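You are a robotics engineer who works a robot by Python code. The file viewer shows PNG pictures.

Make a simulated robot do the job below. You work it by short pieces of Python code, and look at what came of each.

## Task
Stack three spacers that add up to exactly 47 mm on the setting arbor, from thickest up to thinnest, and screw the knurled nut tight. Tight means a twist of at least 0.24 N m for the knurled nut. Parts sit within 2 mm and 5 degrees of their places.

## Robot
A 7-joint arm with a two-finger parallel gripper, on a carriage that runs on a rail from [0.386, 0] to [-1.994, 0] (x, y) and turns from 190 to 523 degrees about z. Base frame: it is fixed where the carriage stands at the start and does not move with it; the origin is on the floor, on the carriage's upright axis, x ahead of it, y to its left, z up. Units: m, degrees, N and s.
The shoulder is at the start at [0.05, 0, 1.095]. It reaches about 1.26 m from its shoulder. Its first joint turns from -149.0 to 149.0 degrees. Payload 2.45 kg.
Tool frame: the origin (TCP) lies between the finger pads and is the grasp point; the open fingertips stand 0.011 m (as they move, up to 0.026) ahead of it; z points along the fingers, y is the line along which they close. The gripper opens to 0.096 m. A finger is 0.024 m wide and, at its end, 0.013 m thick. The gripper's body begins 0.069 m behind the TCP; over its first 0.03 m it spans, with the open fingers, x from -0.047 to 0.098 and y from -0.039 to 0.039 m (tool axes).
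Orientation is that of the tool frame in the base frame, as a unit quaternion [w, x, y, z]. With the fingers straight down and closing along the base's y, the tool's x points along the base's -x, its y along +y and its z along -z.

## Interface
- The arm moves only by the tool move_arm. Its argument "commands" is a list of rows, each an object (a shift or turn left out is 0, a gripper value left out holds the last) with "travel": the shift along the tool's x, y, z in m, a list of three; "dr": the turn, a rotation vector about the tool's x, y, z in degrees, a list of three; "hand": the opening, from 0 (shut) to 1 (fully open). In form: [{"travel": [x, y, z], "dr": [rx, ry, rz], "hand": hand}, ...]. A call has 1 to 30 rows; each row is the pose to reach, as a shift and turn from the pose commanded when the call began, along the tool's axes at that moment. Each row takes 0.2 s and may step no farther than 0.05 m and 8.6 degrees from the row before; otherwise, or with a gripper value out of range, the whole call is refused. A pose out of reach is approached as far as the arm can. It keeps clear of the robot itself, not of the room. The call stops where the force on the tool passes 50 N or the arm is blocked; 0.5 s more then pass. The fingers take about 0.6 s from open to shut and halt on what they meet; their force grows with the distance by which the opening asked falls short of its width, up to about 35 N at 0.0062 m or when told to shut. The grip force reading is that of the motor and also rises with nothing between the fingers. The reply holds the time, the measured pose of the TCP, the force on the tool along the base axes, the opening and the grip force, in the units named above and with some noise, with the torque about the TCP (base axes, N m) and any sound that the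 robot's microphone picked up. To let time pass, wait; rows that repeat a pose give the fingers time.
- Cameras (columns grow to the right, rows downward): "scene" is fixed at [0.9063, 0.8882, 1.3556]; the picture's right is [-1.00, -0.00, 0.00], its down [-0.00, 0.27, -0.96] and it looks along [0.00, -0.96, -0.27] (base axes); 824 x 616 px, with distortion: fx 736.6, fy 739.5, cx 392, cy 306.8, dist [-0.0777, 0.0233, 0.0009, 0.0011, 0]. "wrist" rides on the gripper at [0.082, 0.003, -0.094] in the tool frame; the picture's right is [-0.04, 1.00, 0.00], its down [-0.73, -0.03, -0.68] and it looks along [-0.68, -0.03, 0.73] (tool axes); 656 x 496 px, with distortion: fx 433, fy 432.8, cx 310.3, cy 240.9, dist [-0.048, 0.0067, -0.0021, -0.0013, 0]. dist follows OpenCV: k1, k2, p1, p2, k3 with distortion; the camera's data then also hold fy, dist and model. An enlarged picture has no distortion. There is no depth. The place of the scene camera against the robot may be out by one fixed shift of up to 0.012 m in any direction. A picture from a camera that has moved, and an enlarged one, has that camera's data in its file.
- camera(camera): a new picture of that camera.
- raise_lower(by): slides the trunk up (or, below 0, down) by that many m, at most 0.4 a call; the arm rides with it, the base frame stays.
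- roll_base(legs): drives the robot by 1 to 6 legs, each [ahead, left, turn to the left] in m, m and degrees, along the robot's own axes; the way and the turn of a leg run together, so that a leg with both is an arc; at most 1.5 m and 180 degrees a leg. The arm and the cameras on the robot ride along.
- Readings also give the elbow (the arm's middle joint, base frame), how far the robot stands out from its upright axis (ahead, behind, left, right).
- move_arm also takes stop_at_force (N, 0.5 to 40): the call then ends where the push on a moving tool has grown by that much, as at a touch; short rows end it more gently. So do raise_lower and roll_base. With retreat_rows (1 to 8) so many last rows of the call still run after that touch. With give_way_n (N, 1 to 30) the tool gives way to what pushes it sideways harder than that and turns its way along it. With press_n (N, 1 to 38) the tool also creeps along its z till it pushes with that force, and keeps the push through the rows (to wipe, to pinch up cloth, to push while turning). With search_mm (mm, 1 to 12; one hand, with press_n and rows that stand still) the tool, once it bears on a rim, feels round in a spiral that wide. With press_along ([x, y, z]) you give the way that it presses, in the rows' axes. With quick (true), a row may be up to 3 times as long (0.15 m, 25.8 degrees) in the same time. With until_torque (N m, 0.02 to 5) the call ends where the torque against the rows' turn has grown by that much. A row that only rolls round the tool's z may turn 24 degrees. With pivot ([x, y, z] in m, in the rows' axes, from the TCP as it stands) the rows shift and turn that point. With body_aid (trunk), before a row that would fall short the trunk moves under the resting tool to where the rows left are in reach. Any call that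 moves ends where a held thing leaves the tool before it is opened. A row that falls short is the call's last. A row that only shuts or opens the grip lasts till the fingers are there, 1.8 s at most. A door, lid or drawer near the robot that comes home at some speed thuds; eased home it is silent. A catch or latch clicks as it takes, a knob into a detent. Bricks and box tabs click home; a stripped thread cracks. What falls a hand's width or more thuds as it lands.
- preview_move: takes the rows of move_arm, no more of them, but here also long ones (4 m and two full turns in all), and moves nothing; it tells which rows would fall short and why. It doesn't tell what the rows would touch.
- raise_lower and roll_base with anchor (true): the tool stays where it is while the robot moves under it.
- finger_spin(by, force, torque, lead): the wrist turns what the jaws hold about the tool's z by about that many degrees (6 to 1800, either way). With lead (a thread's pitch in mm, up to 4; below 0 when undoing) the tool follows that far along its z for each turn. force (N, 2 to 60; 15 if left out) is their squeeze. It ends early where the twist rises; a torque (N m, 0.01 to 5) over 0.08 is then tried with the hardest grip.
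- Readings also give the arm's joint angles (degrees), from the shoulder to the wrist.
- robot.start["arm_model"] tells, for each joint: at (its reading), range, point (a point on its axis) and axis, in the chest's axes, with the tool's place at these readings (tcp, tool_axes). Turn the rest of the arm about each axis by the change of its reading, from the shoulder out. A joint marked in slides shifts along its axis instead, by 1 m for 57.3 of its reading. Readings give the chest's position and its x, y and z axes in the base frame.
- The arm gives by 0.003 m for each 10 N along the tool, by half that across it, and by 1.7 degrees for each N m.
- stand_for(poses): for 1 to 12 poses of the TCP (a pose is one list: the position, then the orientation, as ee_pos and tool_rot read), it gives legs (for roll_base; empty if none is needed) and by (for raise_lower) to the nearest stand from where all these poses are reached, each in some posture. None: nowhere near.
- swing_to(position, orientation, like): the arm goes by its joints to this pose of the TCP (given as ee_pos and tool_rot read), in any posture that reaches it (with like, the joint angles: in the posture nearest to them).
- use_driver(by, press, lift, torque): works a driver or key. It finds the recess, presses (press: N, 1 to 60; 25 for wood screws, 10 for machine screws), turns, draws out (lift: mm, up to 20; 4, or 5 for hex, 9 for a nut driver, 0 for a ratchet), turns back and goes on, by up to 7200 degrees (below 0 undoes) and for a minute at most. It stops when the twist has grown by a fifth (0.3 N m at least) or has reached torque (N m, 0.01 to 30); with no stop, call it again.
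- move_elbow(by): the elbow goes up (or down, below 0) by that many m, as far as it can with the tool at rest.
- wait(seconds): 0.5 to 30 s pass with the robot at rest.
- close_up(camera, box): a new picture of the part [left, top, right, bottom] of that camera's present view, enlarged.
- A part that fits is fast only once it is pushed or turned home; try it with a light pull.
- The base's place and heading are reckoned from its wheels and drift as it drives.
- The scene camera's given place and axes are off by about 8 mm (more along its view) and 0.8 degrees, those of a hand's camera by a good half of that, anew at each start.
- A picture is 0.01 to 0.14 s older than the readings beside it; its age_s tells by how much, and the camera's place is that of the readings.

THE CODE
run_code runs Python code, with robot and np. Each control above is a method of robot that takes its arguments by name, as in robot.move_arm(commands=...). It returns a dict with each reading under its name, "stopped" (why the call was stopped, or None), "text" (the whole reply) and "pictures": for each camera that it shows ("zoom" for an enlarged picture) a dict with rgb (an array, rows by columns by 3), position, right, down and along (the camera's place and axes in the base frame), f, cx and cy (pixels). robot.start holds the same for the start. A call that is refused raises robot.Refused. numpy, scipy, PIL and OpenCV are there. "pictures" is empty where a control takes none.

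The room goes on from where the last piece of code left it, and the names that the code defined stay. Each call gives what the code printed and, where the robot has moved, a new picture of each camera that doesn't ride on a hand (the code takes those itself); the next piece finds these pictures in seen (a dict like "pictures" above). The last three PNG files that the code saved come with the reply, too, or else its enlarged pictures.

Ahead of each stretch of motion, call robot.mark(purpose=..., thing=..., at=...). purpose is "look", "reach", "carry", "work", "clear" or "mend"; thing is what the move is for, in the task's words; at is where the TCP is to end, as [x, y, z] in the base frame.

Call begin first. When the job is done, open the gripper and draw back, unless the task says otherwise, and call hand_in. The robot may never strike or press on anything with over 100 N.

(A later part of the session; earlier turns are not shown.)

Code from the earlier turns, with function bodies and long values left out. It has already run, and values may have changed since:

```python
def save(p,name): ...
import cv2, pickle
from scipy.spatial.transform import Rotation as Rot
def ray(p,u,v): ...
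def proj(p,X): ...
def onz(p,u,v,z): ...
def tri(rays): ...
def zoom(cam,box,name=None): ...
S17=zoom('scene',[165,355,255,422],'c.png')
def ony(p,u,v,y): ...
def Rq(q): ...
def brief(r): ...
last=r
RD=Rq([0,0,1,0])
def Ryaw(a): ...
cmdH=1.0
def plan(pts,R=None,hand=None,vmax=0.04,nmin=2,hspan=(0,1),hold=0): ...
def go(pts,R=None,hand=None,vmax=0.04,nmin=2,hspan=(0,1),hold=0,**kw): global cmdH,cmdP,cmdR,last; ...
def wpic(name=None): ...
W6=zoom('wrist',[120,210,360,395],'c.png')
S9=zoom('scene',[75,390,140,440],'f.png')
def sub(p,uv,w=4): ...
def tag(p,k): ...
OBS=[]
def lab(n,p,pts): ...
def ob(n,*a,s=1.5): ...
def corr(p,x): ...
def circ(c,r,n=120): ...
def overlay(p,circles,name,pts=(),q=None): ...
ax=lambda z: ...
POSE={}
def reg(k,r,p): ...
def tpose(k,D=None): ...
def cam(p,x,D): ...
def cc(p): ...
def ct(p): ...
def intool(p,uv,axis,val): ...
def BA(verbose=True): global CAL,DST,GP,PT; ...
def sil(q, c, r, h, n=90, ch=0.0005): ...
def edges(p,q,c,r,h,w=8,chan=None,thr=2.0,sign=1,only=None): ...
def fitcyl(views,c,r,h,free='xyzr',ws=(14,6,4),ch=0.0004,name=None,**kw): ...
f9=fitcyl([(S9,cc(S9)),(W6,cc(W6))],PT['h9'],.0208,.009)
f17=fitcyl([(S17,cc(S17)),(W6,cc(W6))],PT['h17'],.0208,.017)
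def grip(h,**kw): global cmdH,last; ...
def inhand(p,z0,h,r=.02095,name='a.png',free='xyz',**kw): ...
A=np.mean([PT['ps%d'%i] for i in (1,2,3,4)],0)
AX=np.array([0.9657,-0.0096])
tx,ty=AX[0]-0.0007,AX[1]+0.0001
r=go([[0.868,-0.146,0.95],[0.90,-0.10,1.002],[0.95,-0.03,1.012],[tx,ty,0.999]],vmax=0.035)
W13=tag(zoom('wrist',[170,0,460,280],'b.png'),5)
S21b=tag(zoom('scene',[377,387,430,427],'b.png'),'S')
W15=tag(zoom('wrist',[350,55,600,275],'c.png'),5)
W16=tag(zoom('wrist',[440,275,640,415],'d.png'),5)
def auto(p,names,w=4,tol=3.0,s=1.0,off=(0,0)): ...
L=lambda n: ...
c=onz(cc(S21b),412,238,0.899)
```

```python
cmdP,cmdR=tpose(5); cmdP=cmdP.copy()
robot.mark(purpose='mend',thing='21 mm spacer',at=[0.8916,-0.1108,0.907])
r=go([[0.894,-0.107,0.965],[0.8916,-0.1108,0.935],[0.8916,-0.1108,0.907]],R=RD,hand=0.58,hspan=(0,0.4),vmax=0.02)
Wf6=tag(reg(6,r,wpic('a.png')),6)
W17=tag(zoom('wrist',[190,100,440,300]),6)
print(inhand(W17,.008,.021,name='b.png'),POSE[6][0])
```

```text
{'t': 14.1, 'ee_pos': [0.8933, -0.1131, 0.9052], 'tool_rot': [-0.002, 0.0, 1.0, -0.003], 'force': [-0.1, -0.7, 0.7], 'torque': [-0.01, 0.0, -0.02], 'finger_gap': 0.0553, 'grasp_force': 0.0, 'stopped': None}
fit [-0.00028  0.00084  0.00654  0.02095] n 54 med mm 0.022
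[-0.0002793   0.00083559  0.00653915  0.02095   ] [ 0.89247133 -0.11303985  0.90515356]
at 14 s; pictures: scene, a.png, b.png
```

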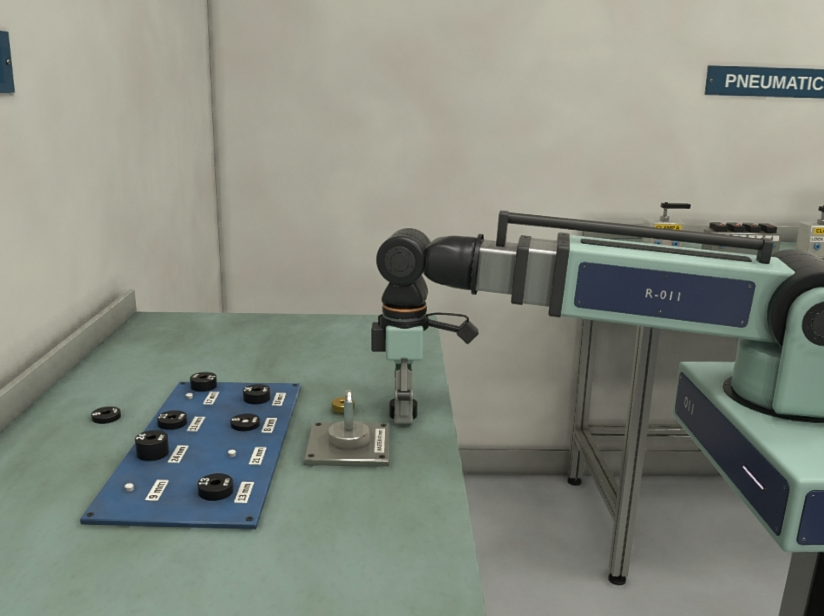

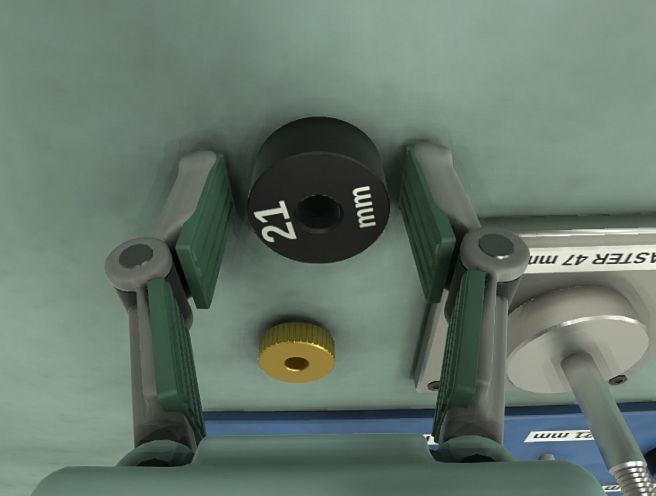

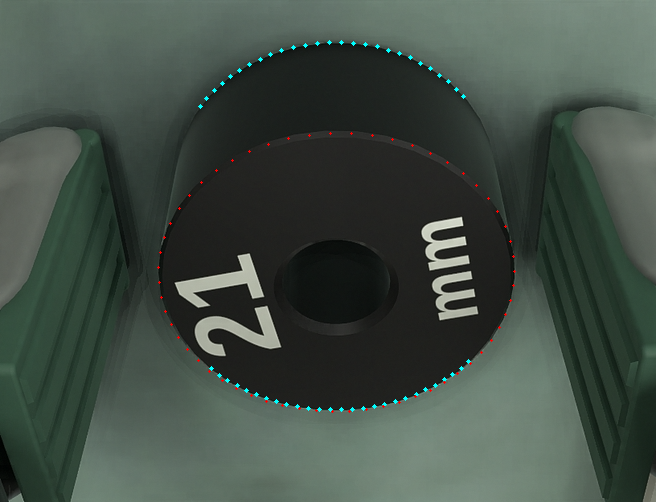

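```python
r=grip(0.0)
Wa=zoom('wrist',[190,100,440,300]); ha=inhand(Wa,.007,.021,name=None)
robot.mark(purpose='carry',thing='21 mm spacer',at=[0.9650,-0.0093,0.932])
r=go([cmdP+[0,0,0.022]],vmax=0.008)
print(r['text'])
Wb=zoom('wrist',[190,100,440,300]); hb=inhand(Wb,.007,.021,name='a.png')
SG=zoom('scene',[360,335,450,425],'b.png')
```

```text
{'t': 15.2, 'ee_pos': [0.8931, -0.113, 0.9055], 'tool_rot': [-0.002, 0.0, 1.0, -0.002], 'force': [0.2, 0.6, -1.0], 'torque': [-0.02, 0.01, 0.01], 'finger_gap': 0.0414, 'grasp_force': 35.2, 'stopped': None}
fit [-0.0004  -0.00013  0.00692  0.02095] n 54 med mm 0.019
{'t': 16.6, 'ee_pos': [0.8914, -0.1124, 0.9279], 'tool_rot': [-0.002, 0.0, 1.0, -0.002], 'force': [-0.3, 0.7, -1.9], 'torque': [-0.01, -0.03, 0.0], 'finger_gap': 0.0414, 'grasp_force': 34.7, 'stopped': None}
t: 16.6
ee_pos: [0.8914, -0.1124, 0.9279]
tool_rot: [-0.002, 0.0, 1.0, -0.002]
force: [-0.3, 0.7, -1.9]
torque: [-0.01, -0.03, 0.0]
finger_gap: 0.0414
grasp_force: 34.7
joint angles: [12.3, 95.4, 1.8, 1.9, -0.3, -95.6, -12.4]
elbow: [0.7973, -0.0881, 1.1321]
joints allow a turn about the tool's z of: [180.0, -160.0]
trunk travel left (down, up): [-0.6, 0.11]
robot x, y, heading: [0.3343, -0.0051, -0.2]
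stands out: [0.608, 2.535, 0.288, 0.218]
chest position: [0.3313, -0.0001, 1.0947]
chest axes: [[1.0, 0.0, -0.0001], [0.0, 1.0, 0.0], [0.0001, 0.0, 1.0]]
fit [-0.00041 -0.00013  0.00693  0.02095] n 54 med mm 0.02
at 17 s; pictures: scene, a.png, b.png
```

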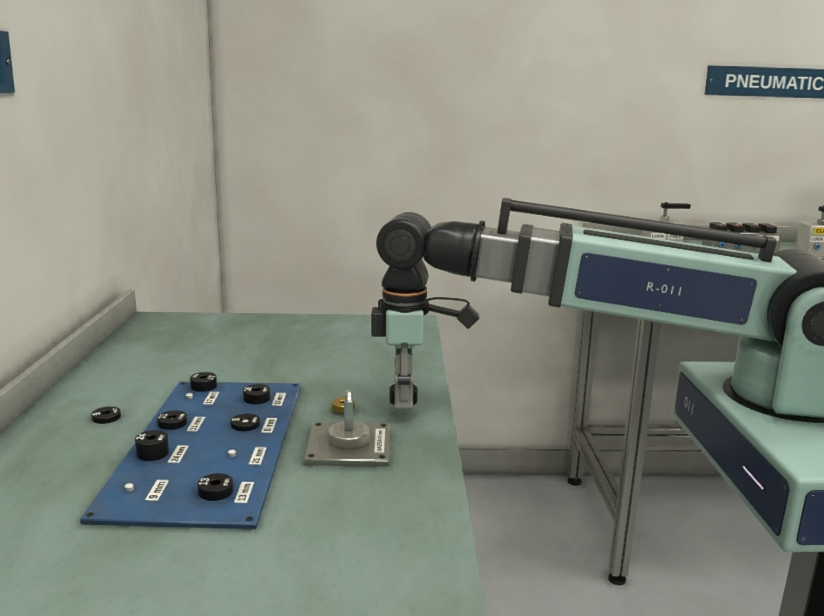

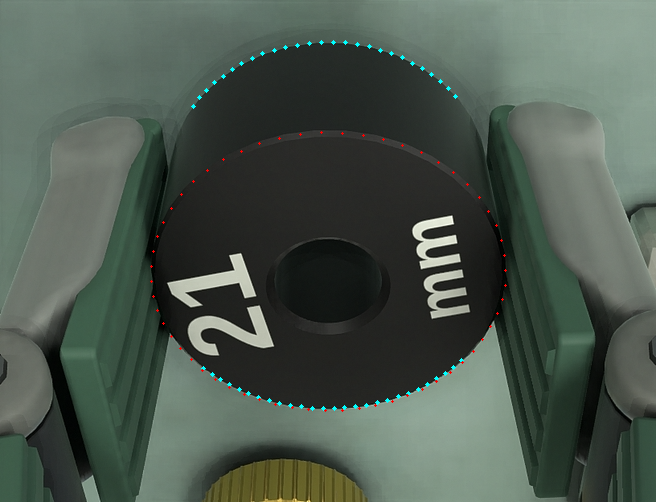

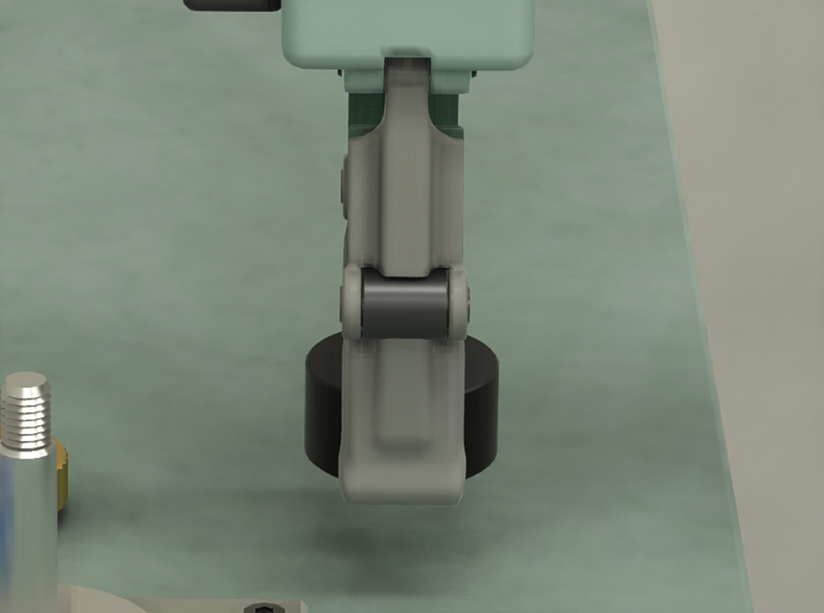

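```python
r=go([[0.900,-0.098,0.975],[0.928,-0.058,1.003],[0.955,-0.022,1.006],[0.9654,-0.0080,0.998]],vmax=0.02)
Wf7=tag(reg(7,r,wpic('a.png')),7)
W18=tag(zoom('wrist',[170,0,460,280],'b.png'),7)
SG7=tag(zoom('scene',[300,345,400,450],'c.png'),'S')
print(POSE[7][0])
```

```text
{'t': 19.6, 'ee_pos': [0.9648, -0.0076, 0.9972], 'tool_rot': [-0.002, 0.0, 1.0, -0.002], 'force': [0.7, -0.3, -0.7], 'torque': [0.02, -0.02, -0.02], 'finger_gap': 0.0414, 'grasp_force': 35.1, 'stopped': None}
[ 0.96504572 -0.00836993  0.99774825]
at 20 s; pictures: scene, a.png, b.png, c.png
```

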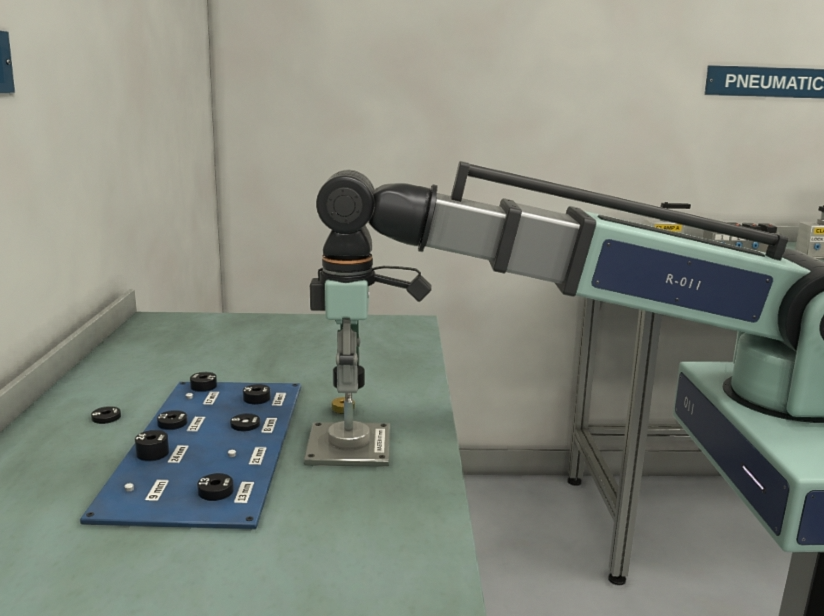

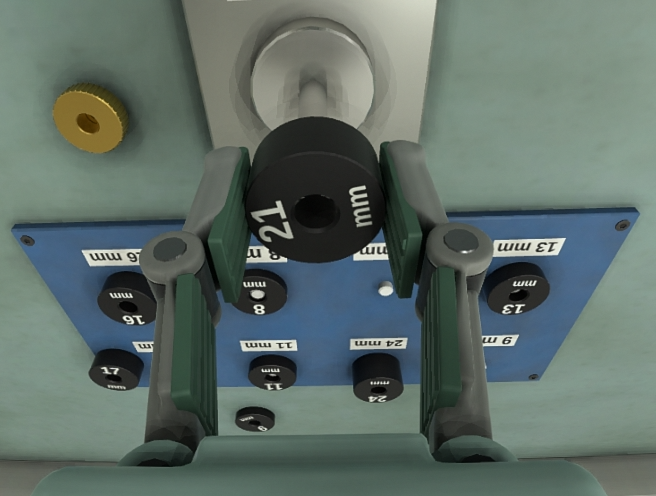

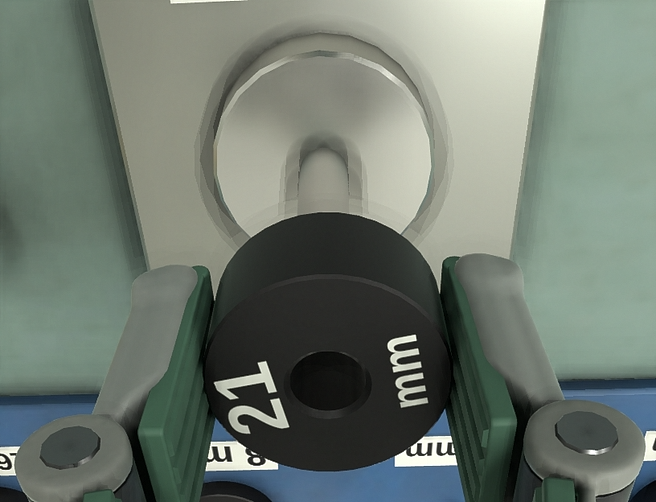

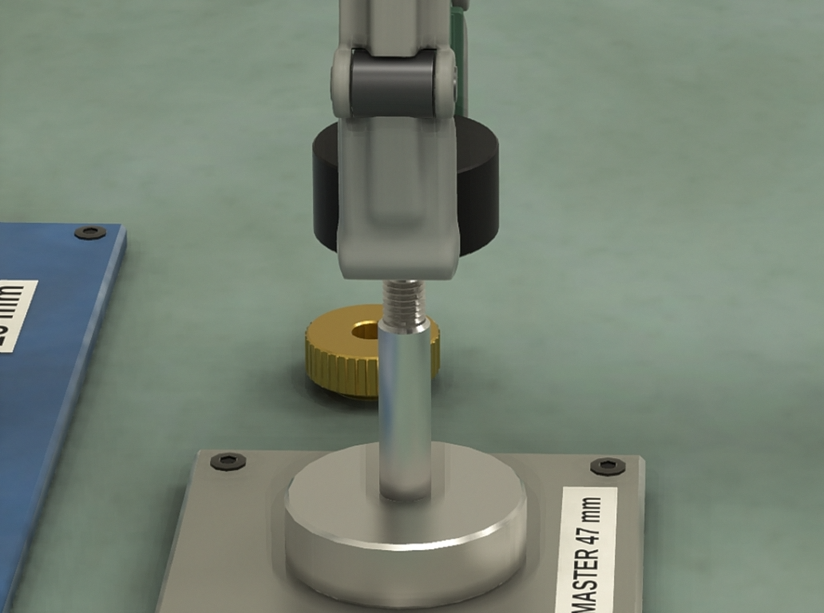

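```python
W19=tag(zoom('wrist',[10,200,170,330],'a.png'),7)
W20=tag(zoom('wrist',[480,205,650,395],'b.png'),7)
W21=tag(zoom('wrist',[225,315,425,440],'c.png'),7)
W22=tag(zoom('wrist',[40,70,140,165]),7)
W23=tag(zoom('wrist',[75,335,155,400]),7)
W24=tag(zoom('wrist',[235,5,395,135]),7)
for nm in ['16BR','16TR','scrC']: print(nm,proj(cc(W19),PT[nm]).round(1))
for nm in ['13BL','13TL','9BL','9TL','scrA','scrB']: print(nm,proj(cc(W20),PT[nm]).round(1))
for nm in L('11')+L('24'): print(nm,proj(cc(W21),PT[nm]).round(1))
```

```text
16BR [[303.2 192.8]]
16TR [[337.  253.1]]
scrC [[ 93.5 157.5]]
13BL [[387.3  85.7]]
13TL [[370.2 129.7]]
9BL [[265.5 335.2]]
9TL [[252.1 362.8]]
scrA [[544.3  53.1]]
scrB [[305.6 446.6]]
11BR [[ 52.2 127.5]]
11BL [[234.8 124.3]]
11TL [[238.7 158.5]]
11TR [[ 61.2 161.2]]
24BR [[411.  121.4]]
24BL [[596.7 118.2]]
24TL [[590.7 152.7]]
24TR [[410.1 155.8]]
at 20 s; pictures: a.png, b.png, c.png
```

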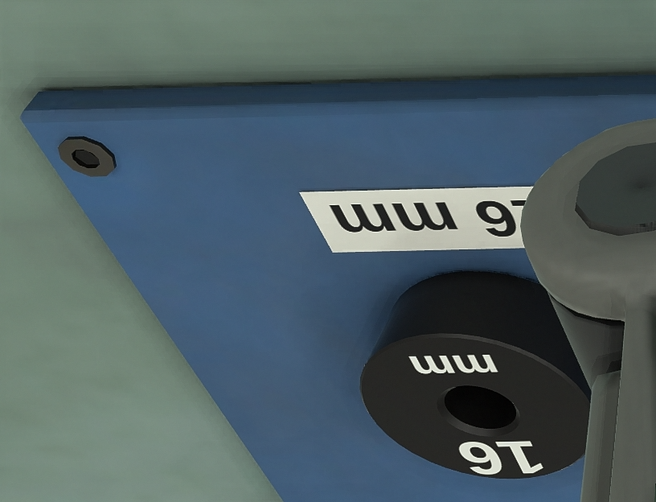

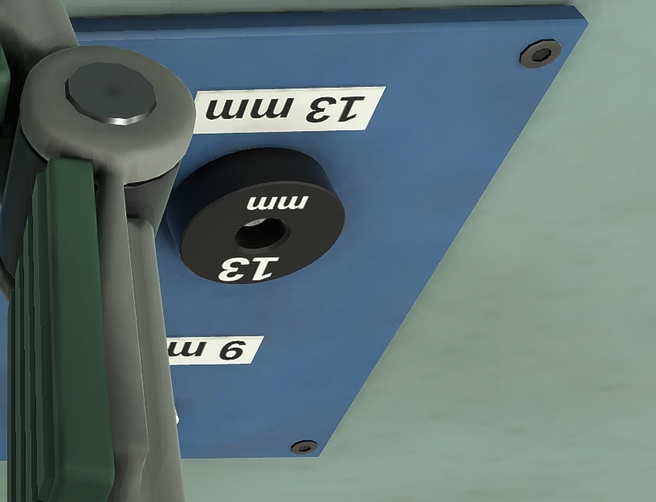

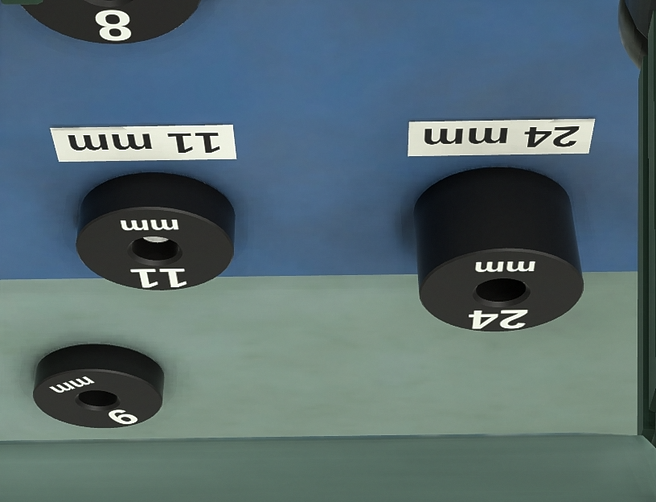

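```python
lab('16',W19,[(299,192),None,None,(332,253)]); ob('scrC',W19,(87,156),s=2)
lab('13',W20,[None,(386,86),(367,130),None]); lab('9',W20,[None,(264,336),(251,363),None]); ob('scrA',W20,(541,53)); ob('scrB',W20,(304,447))
lab('11',W21,[(50,128),(233,124),(236,158),(58,161)]); lab('24',W21,[(409,122),(595,118),(589,153),(408,156)])
OBS=[o for o in OBS if not(o[0]=='24BL' and o[1]['stn']==1)]
BA()
A=np.mean([PT['ps%d'%i] for i in (1,2,3,4)],0); AX=(A[:2]+PT['tip'][:2])/2
P,R=tpose(7); h21=inhand(W18,.007,.021,name=None)
print('arbor',A,PT['tip']); print('tcp',P,'spacer bottom',P+R.apply(h21[:3]+[0,0,.021]),(R*RD.inv()).as_rotvec(degrees=True))
ax=lambda z:[AX[0],AX[1],z]
overlay(W24,[(ax(.9035),.006),(ax(.9035),.0265),(ax(.889),.0275)],'a.png')
overlay(SG7,[(ax(.9035),.006),(ax(.9035),.0265),(ax(.889),.0275),(P+R.apply(h21[:3]),.021),(P+R.apply(h21[:3]+[0,0,.021]),.021)],'b.png')
```

```text
rms 0.31099231264606003
wrist dp [-2.25 -1.22  1.1 ] [0.35 0.24 0.69] dr [0.24 0.25 0.13] [0.08 0.18 0.09]
scene dp [-2.76  1.11 -4.56] dr [1.14 0.74 0.35]
grip [ 13.43  60.59 -35.7   12.36  10.98  41.51 -23.39]
0 [-0.2  -0.22  0.82] [ 0.02  0.03 -0.01]
1 [ 0.14 -0.01 -0.01] [-0.02 -0.01  0.  ]
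2 [-0.22 -0.37 -0.14] [-0.02 -0.01 -0.02]
3 [0.26 0.58 0.33] [ 0.   -0.01  0.01]
4 [-0.  0. -0.] [0. 0. 0.]
5 [-0.35 -0.52 -0.17] [-0.   -0.01 -0.  ]
6 [ 0. -0. -0.] [-0. -0.  0.]
7 [ 0.17  0.37 -0.03] [0.   0.01 0.03]
bad 13TL 7 [2.9 0.3]
gres [-0.2  0.6 -0.  -0.2  0.3 -0.2 -0.1  0.7 -0.3  0.1 -0.5  1.1 -0.8 -0.1
  0.3 -0.3  0.6 -0.6  0.6 -0.7 -0.2 -0.3 -0.3 -0.4  0.8 -0.5  1.1 -0.5
 -0.4 -0.9  0.1 -0.5  0.   0.2 -0.4  0.  -0.5 -1. ]
fit [-0.0004  -0.00017  0.00692  0.02095] n 54 med mm 0.02
arbor [ 0.96572906 -0.00947901  0.8891937 ] [ 0.96594005 -0.0095008   0.96046409]
tcp [ 0.96521189 -0.00799918  0.99771781] spacer bottom [ 0.96549152 -0.00828752  0.96979727] [-0.23580375  0.250303    0.14242802]
at 20 s; pictures: a.png, b.png
```

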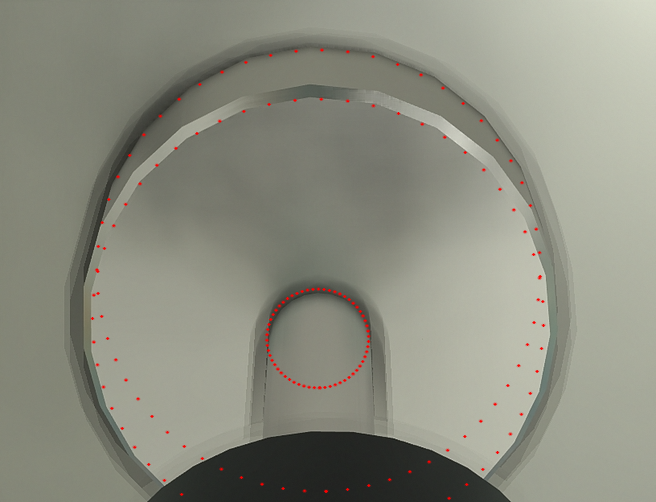

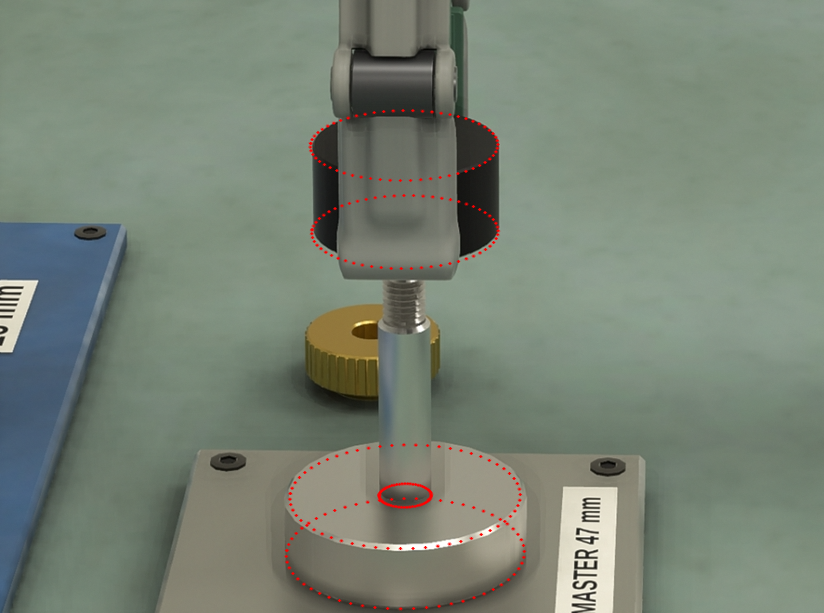

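```python
def down(xy,z,**kw):
    # sideways trim in the first 5 mm, then straight down
    z0=cmdP[2]
    return go([[xy[0],xy[1],z0-0.005],[xy[0],xy[1],z]],vmax=0.0075,**kw)
xy=cmdP[:2]+[0.0006,-0.0011]; print(xy)
robot.mark(purpose='carry',thing='21 mm spacer',at=[xy[0],xy[1],0.9314])
r=down(xy,0.9295,stop_at_force=8)
print(r['text'])
Wf8=tag(reg(8,r,wpic('a.png')),8)
W25=tag(zoom('wrist',[190,60,440,300]),8); inhand(W25,.007,.021,name=None)
SG8=tag(zoom('scene',[300,370,400,470],'c.png'),'S')
```

```text
[ 0.966  -0.0091]
{'t': 23.1, 'ee_pos': [0.9659, -0.0107, 0.9326], 'tool_rot': [-0.002, 0.0, 1.0, -0.002], 'force': [0.1, -0.3, 5.7], 'torque': [-0.04, 0.01, -0.03], 'finger_gap': 0.0414, 'grasp_force': 34.2, 'stopped': None}
t: 23.1
ee_pos: [0.9659, -0.0107, 0.9326]
tool_rot: [-0.002, 0.0, 1.0, -0.002]
force: [0.1, -0.3, 5.7]
torque: [-0.04, 0.01, -0.03]
finger_gap: 0.0414
grasp_force: 34.2
joint angles: [0.9, 95.2, 3.6, 3.8, -0.2, -95.4, -1.0]
elbow: [0.8685, -0.0088, 1.1359]
joints allow a turn about the tool's z of: [170.0, -170.0]
trunk travel left (down, up): [-0.6, 0.11]
robot x, y, heading: [0.3343, -0.0051, -0.2]
stands out: [0.683, 2.535, 0.288, 0.218]
chest position: [0.331, -0.0001, 1.0949]
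chest axes: [[1.0, 0.0, 0.0003], [0.0, 1.0, 0.0], [-0.0003, 0.0, 1.0]]
fit [-0.00035 -0.00014  0.00686  0.02095] n 45 med mm 0.033
at 23 s; pictures: scene, a.png, c.png
```

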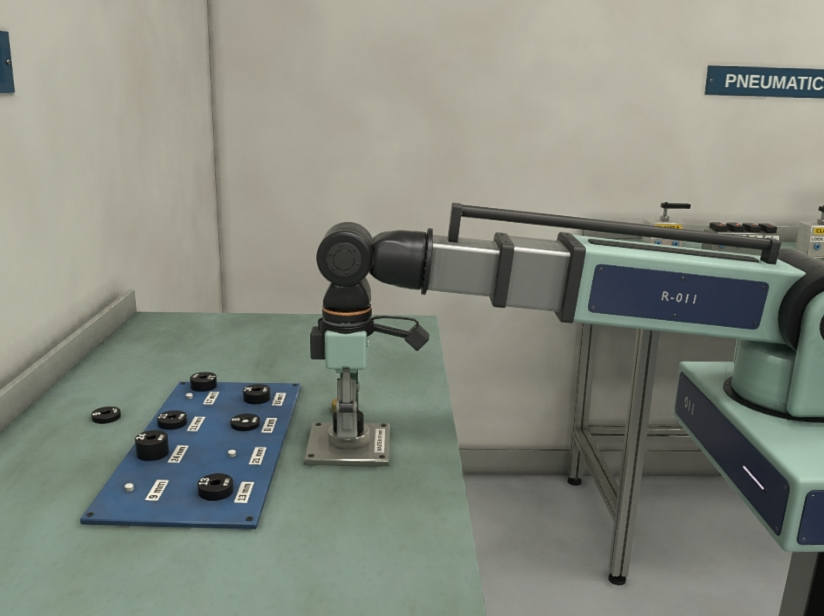

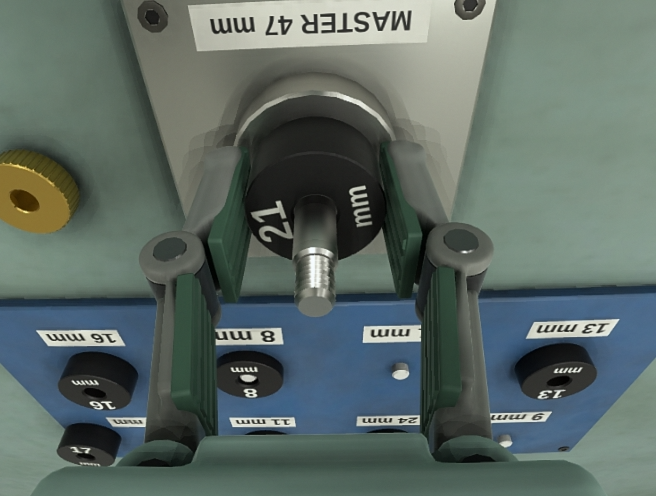

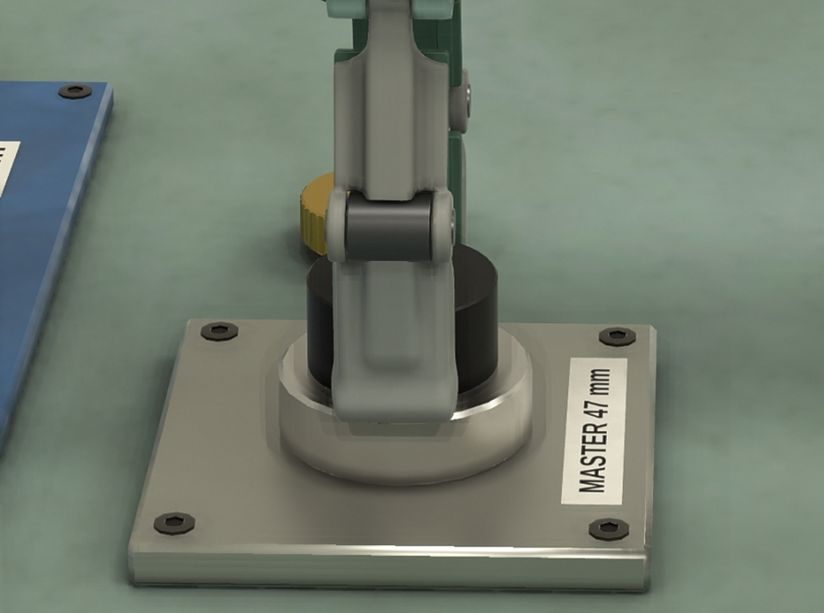

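```python
W26=tag(zoom('wrist',[270,225,365,325],'a.png'),8)
W27=tag(zoom('wrist',[125,0,500,130],'b.png'),8)
peg,e=tri([ray(cc(S17),224,357),ray(cc(W6),165,322)]); print('peg',peg,e)
f17=fitcyl([(W23,cc(W23)),(S17,cc(S17))],f17[:3],.02095,.017,free='xyz')
f9=fitcyl([(W21,cc(W21)),(S9,cc(S9)),(W6,cc(W6))],f9[:3],.02095,.009,free='xyz')
print('board corner',onz(cc(S17),136,243,.8862),onz(cc(S17),165,256,.887))
for yaw in (0,20,30,40,50,-20,-30,-40,-50):
    Rz=Rot.from_euler('z',yaw,degrees=True); q=Rz.inv().apply(peg-f17[:3])
    dx=max(abs(q[0])-.0135,0); dy=max(abs(q[1])-(.028+.014),0)
    print(yaw,round(np.hypot(dx,dy)-.0055,4))
for nm in L('M')+['ps1','ps2']: print(nm,proj(cc(W27),PT[nm]).round(1))
print(proj(cc(W26),PT['tip']))
```

```text
peg [ 1.22005237 -0.14324037  0.8913766 ] [0.0005290174509764834, 0.000529017450976062]
fit [ 1.20966 -0.1882   0.90251  0.02095] n 178 med mm 0.10600000000000001
fit [ 1.33018 -0.08466  0.8865   0.02095] n 245 med mm 0.10900000000000001
board corner [ 1.25360223 -0.20522055  0.8862    ] [ 1.2461876  -0.19766233  0.887     ]
0 -0.0025
20 0.0061
30 0.0125
40 0.0179
50 0.0221
-20 -0.0017
-30 -0.0034
-40 0.0019
-50 0.0088
MBR [[117.2  74.9]]
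MBL [[542.4  54.4]]
MTL [[530.7 138.5]]
MTR [[134.9 155.3]]
ps1 [[607.4  68. ]]
ps2 [[56.7 94.3]]
[[340.37274968 412.94480853]]
at 23 s; pictures: a.png, b.png
```

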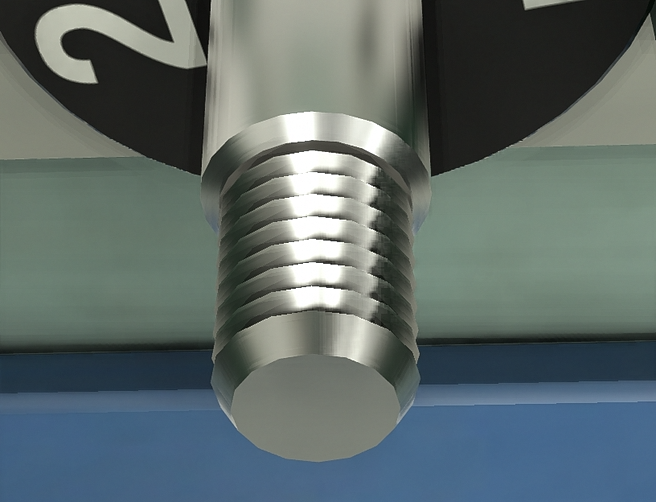

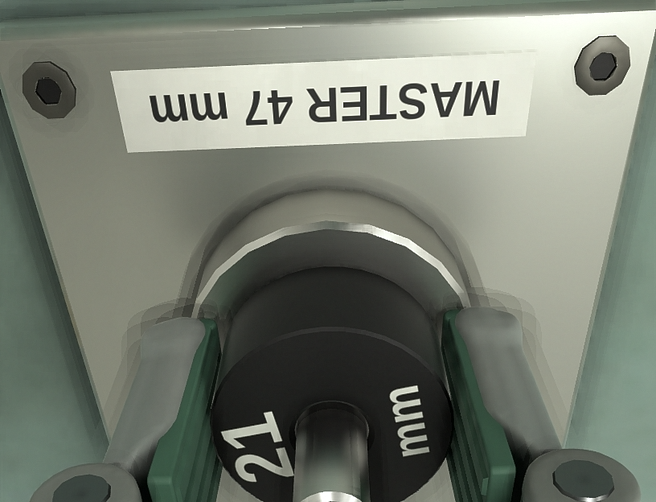

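```python
lab('M',W27,[(110,71),None,(527,135),(128,153)]); ob('ps1',W27,(602,66),s=2); ob('ps2',W27,(49,90),s=2); ob('tip',W26,(315,407),s=4)
def release(h,up=0.0015):
    global cmdP,cmdH,last
    t=[float(x) for x in cmdR.inv().apply([0,0,up])]
    r=robot.move_arm(commands=[{'travel':t},{'travel':t,'hand':h}]); cmdP=cmdP+[0,0,up]; cmdH=h; last=r; brief(r); return r
robot.mark(purpose='clear',thing='21 mm spacer',at=[0.966,-0.009,0.995])
r=release(0.58)
robot.mark(purpose='reach',thing='17 mm spacer',at=[1.2097,-0.188,0.915])
r=go([[0.966,-0.0091,0.975],[0.985,-0.022,1.005],[1.09,-0.10,1.01],[1.195,-0.178,0.98],[1.2097,-0.1875,0.948]],R=Ryaw(30),vmax=0.04)
Wf9=tag(reg(9,r,wpic('a.png')),9)
W28=tag(zoom('wrist',[190,40,440,240],'b.png'),9)
SG9=tag(zoom('scene',[160,310,260,410],'c.png'),'S')
S_a1=tag(zoom('scene',[310,385,390,455]),'S')
```

```text
{'t': 23.9, 'ee_pos': [0.9668, -0.0099, 0.9301], 'tool_rot': [-0.002, 0.0, 1.0, -0.002], 'force': [0.4, 0.0, 0.8], 'torque': [0.0, 0.0, -0.01], 'finger_gap': 0.0556, 'grasp_force': 0.5, 'stopped': None}
{'t': 27.4, 'ee_pos': [1.2092, -0.1897, 0.948], 'tool_rot': [-0.001, -0.259, 0.966, 0.003], 'force': [0.2, 0.5, -0.3], 'torque': [0.03, 0.0, 0.0], 'finger_gap': 0.0556, 'grasp_force': 0.0, 'stopped': None}
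at 27 s; pictures: scene, a.png, b.png, c.png
```

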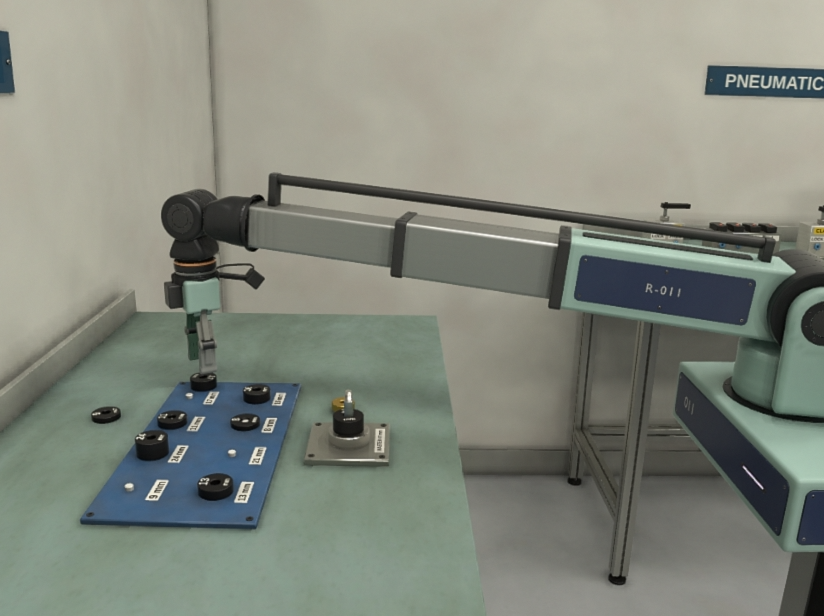

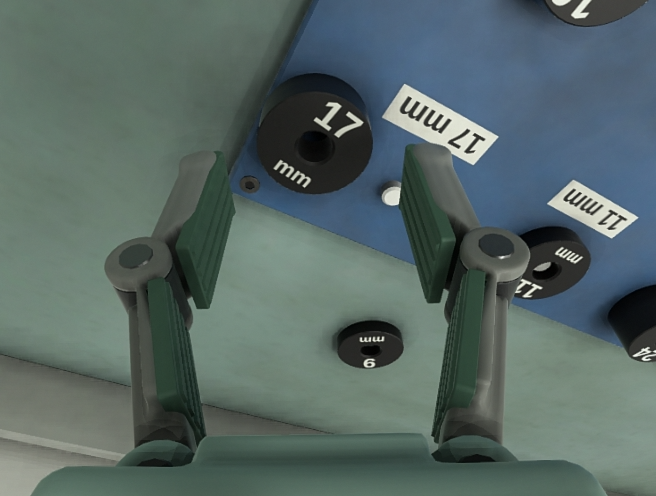

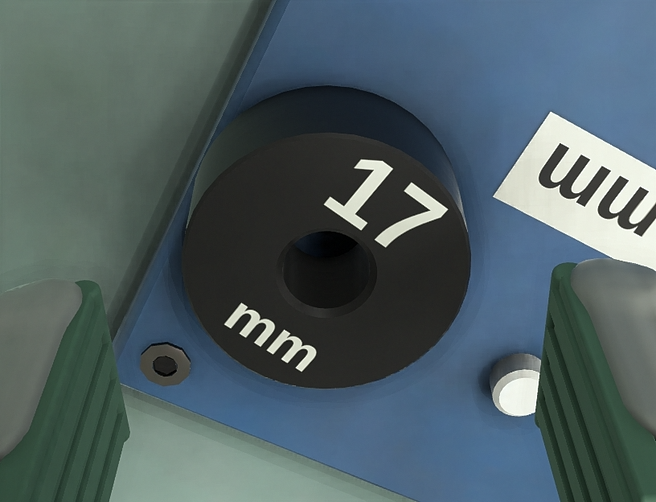

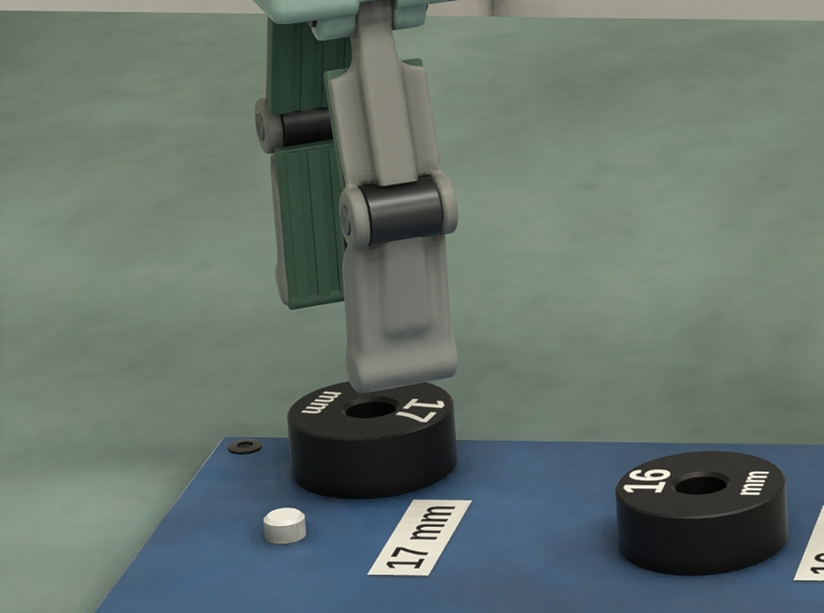

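```python
W29=tag(zoom('wrist',[370,70,650,250],'a.png'),9)
W30=tag(zoom('wrist',[320,305,420,385],'b.png'),9)
for nm in L('17')+L('11'): print(nm,proj(cc(W29),PT[nm]).round(1))
auto(W29,['17BR','17BL','17TL','17TR']+L('11'),tol=0)
```

```text
17BR [[83.5 83.2]]
17BL [[296.4 201.6]]
17TL [[239.  266.3]]
17TR [[ 32.3 160.1]]
11BR [[469.6 298.1]]
11BL [[625.  384.6]]
11TL [[559.9 432.6]]
11TR [[406.6 353.8]]
17BR [83.5 83.2] [-5.2 -0.9]
17BL [296.4 201.6] [-3.4 -0.4]
17TL [239.  266.3] [-5.3  0.1]
17TR [ 32.3 160.1] [-6.2 -1.2]
11BR [469.6 298.1] [-2.8 -0.6]
11BL [625.  384.6] [-1.8 -0.2]
11TL [559.9 432.6] [-2.   0.2]
11TR [406.6 353.8] [-2.4 -0.5]
at 27 s; pictures: a.png, b.png
```

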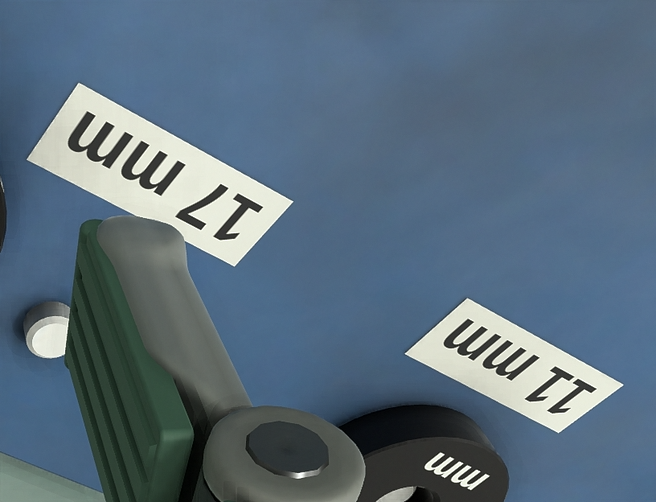

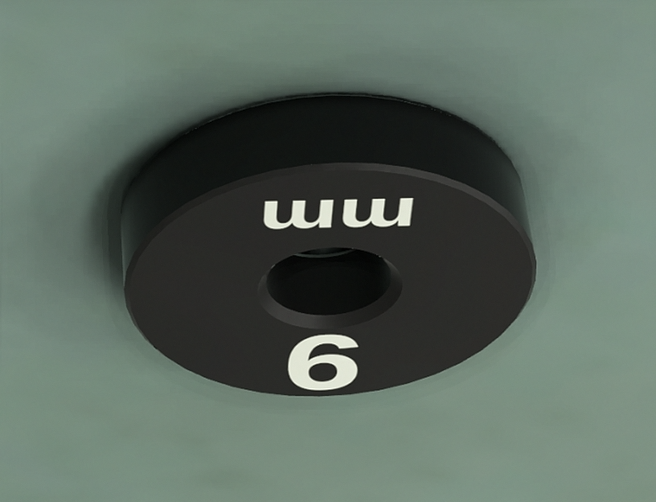

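```python
auto(W29,['17BR','17BL','17TL','17TR']+L('11'),tol=8)
ob('scrD',W28,(165,364),S17,(165,256),s=2)
OBS=[o for o in OBS if not(o[0]=='13TL' and o[1]['stn']==7) and o[0] not in('h17','h9')]
BA()
f17=fitcyl([(W28,cc(W28)),(S17,cc(S17)),(W23,cc(W23))],f17[:3],.02095,.017,free='xyz',name='a.png')
f9=fitcyl([(W30,cc(W30)),(W21,cc(W21)),(S9,cc(S9))],f9[:3],.02095,.009,free='xyz',name='b.png')
P,R=tpose(9); print(P,cmdP,(R*Ryaw(30).inv()).as_rotvec(degrees=True)); print(PT['17TR'])
A=np.mean([PT['ps%d'%i] for i in (1,2,3,4)],0); print(A,PT['tip'],tpose(8)[0])
```

```text
17BR [83.5 83.2] [-5.2 -0.9]
17BL [296.4 201.6] [-3.4 -0.4]
17TL [239.  266.3] [-5.3  0.1]
17TR [ 32.3 160.1] [-6.2 -1.2]
11BR [469.6 298.1] [-2.8 -0.6]
11BL [625.  384.6] [-1.8 -0.2]
11TL [559.9 432.6] [-2.   0.2]
11TR [406.6 353.8] [-2.4 -0.5]
rms 0.28544646615681724
wrist dp [-2.23 -1.09  1.2 ] [0.31 0.2  0.66] dr [0.28 0.21 0.17] [0.07 0.13 0.08]
scene dp [-2.65  1.62 -4.84] dr [1.1  0.7  0.32]
grip [ 13.43  60.59 -35.65  12.36  10.97  41.5  -23.36]
0 [-0.36  0.02  0.65] [ 0.02  0.04 -0.01]
1 [ 0.16 -0.03 -0.01] [-0.01 -0.01  0.  ]
2 [-0.36 -0.55 -0.05] [-0.03 -0.01 -0.03]
3 [0.13 0.27 0.38] [-0.   -0.02  0.  ]
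4 [-0. -0. -0.] [-0.  0. -0.]
5 [-0.52 -0.84 -0.08] [ 0.   -0.01 -0.01]
6 [-0.  0. -0.] [0. 0. 0.]
7 [ 0.18  0.03 -0.09] [-0.01 -0.    0.02]
8 [ 0.54  0.73 -0.05] [-0.   -0.    0.02]
9 [-0.12  0.19 -0.09] [-0.  0. -0.]
gres [-0.2  0.5  0.  -0.1  0.3 -0.2 -0.3  0.9 -0.3  0.1 -0.6  1.3 -0.7 -0.2
  0.5 -0.3  0.6 -0.6  0.6 -0.7 -0.1 -0.3 -0.2 -0.4  0.8 -0.4  1.  -0.5
 -0.4 -0.9  0.  -0.5 -0.   0.2 -0.4  0.  -0.5 -0.8]
fit [ 1.20982 -0.18895  0.90265  0.02095] n 259 med mm 0.089
fit [ 1.33022 -0.08531  0.88676  0.02095] n 254 med mm 0.147
[ 1.20929553 -0.18918115  0.94768214] [ 1.2097 -0.1875  0.948 ] [0.19453108 0.14967072 0.09299789]
[ 1.19449767 -0.1679086   0.88613468]
[ 0.96578847 -0.00989379  0.88915874] [ 0.96593428 -0.00990537  0.96045502] [ 0.96627223 -0.00968398  0.9321226 ]
at 27 s; pictures: a.png, b.png
```

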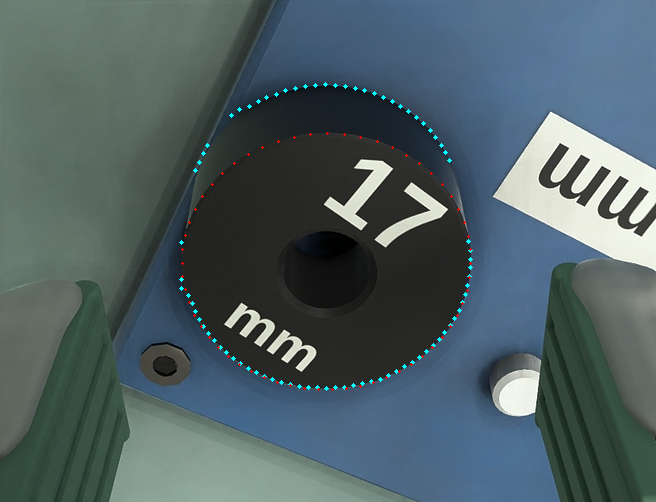

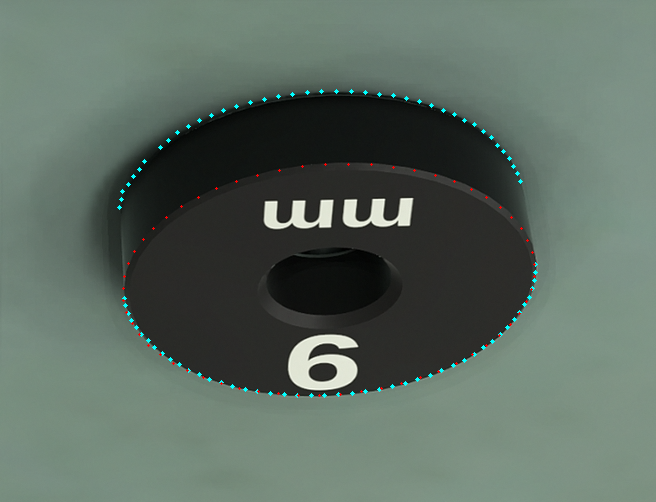

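```python
off=cmdP-tpose(9)[0]
robot.mark(purpose='reach',thing='17 mm spacer',at=[1.2098,-0.189,0.914])
r=go([[1.2098+off[0],-0.1890+off[1],0.9146]],vmax=0.012)
Wa=zoom('wrist',[190,100,440,300]); ha=inhand(Wa,.011,.017,name='a.png')
if ha[2]+.017>0.0265 and abs(ha[0])<.003 and abs(ha[1])<.003:
    r=grip(0.0)
    Wa=zoom('wrist',[190,100,440,300]); h17=inhand(Wa,.011,.017,name='b.png')
```

```text
{'t': 28.8, 'ee_pos': [1.209, -0.1894, 0.9119], 'tool_rot': [-0.001, -0.259, 0.966, 0.003], 'force': [-0.6, 0.1, 0.7], 'torque': [-0.01, -0.03, -0.02], 'finger_gap': 0.0556, 'grasp_force': 0.2, 'stopped': None}
fit [-0.00063 -0.00016  0.01067  0.02095] n 50 med mm 0.037
{'t': 29.8, 'ee_pos': [1.2105, -0.1904, 0.914], 'tool_rot': [-0.001, -0.259, 0.966, 0.003], 'force': [-0.6, -1.0, 0.3], 'torque': [0.0, 0.01, 0.0], 'finger_gap': 0.0415, 'grasp_force': 34.7, 'stopped': None}
fit [-0.00077 -0.00014  0.01109  0.02095] n 52 med mm 0.023
at 30 s; pictures: scene, a.png, b.png
```

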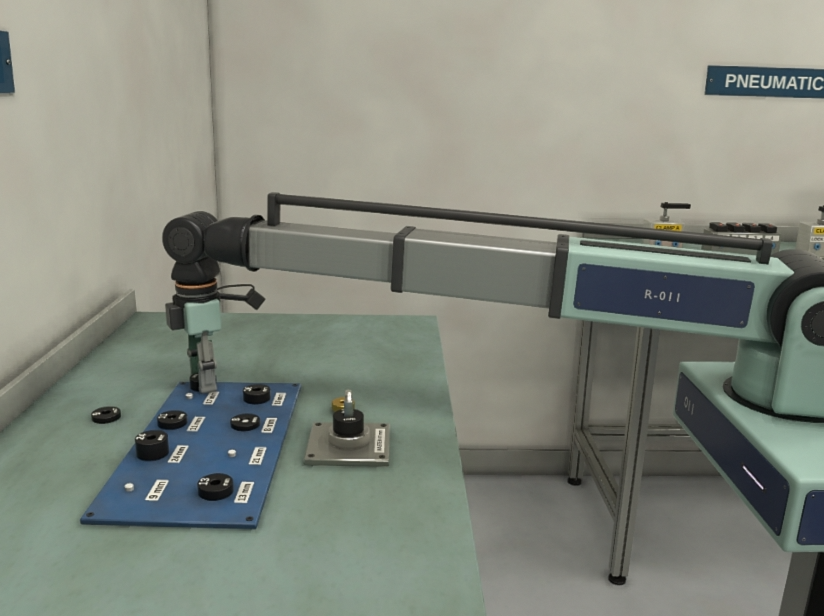

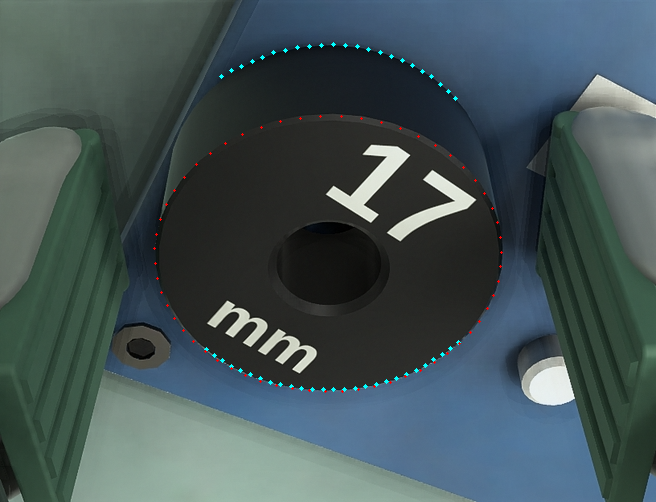

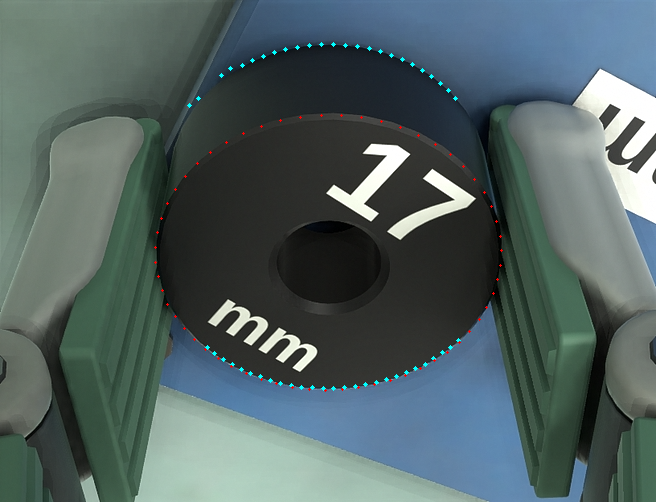

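```python
robot.mark(purpose='carry',thing='17 mm spacer',at=[0.9654,-0.0095,0.953])
r=go([[1.207,-0.1845,0.942],[1.13,-0.13,0.975],[1.03,-0.056,1.003],[0.977,-0.017,1.004],[0.9654,-0.0092,0.998]],R=RD,vmax=0.024)
def hover(k):
    global Wf,Wh,Wl,Wr,Wm,SG
    Wf=tag(reg(k,last,wpic('a.png')),k)
    Wh=tag(zoom('wrist',[190,100,440,300]),k)
    Wl=tag(zoom('wrist',[10,200,170,330]),k);Wr=tag(zoom('wrist',[480,205,650,395]),k);Wm=tag(zoom('wrist',[225,315,425,440]),k)
    SG=tag(zoom('scene',[300,345,400,450],'c.png'),'S')
hover(10)
auto(Wl,['16BR','16TR'],tol=0); auto(Wr,['13BL','9BL','9TL'],tol=0); auto(Wm,L('11')+L('24'),tol=0)
```

```text
{'t': 34.7, 'ee_pos': [0.9661, -0.0104, 0.9975], 'tool_rot': [-0.001, 0.001, 1.0, 0.0], 'force': [0.4, 0.4, -1.9], 'torque': [0.0, -0.01, -0.01], 'finger_gap': 0.0415, 'grasp_force': 34.5, 'stopped': None}
16BR [306.  193.3] [-0.1  2.9]
16TR [340.1 253.7] [-0.2  2.6]
13BL [395.2  79. ] [-2.5  2.5]
9BL [271.9 330. ] [-1.7  2.3]
9TL [258.2 357.8] [-1.7  2. ]
11BR [ 57.8 126.3] [-0.9  2.2]
11BL [241.4 122.2] [-1.5  2.1]
11TL [245.  156.5] [-1.2  2.1]
11TR [ 67.  160.2] [-1.  2.]
24BR [418.  118.2] [-1.3  2.1]
24BL [604.3 113.8] [-1.7  2.4]
24TL [598.  148.4] [-1.6  2.2]
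24TR [416.8 152.6] [-1.5  2. ]
at 35 s; pictures: scene, a.png, c.png
```

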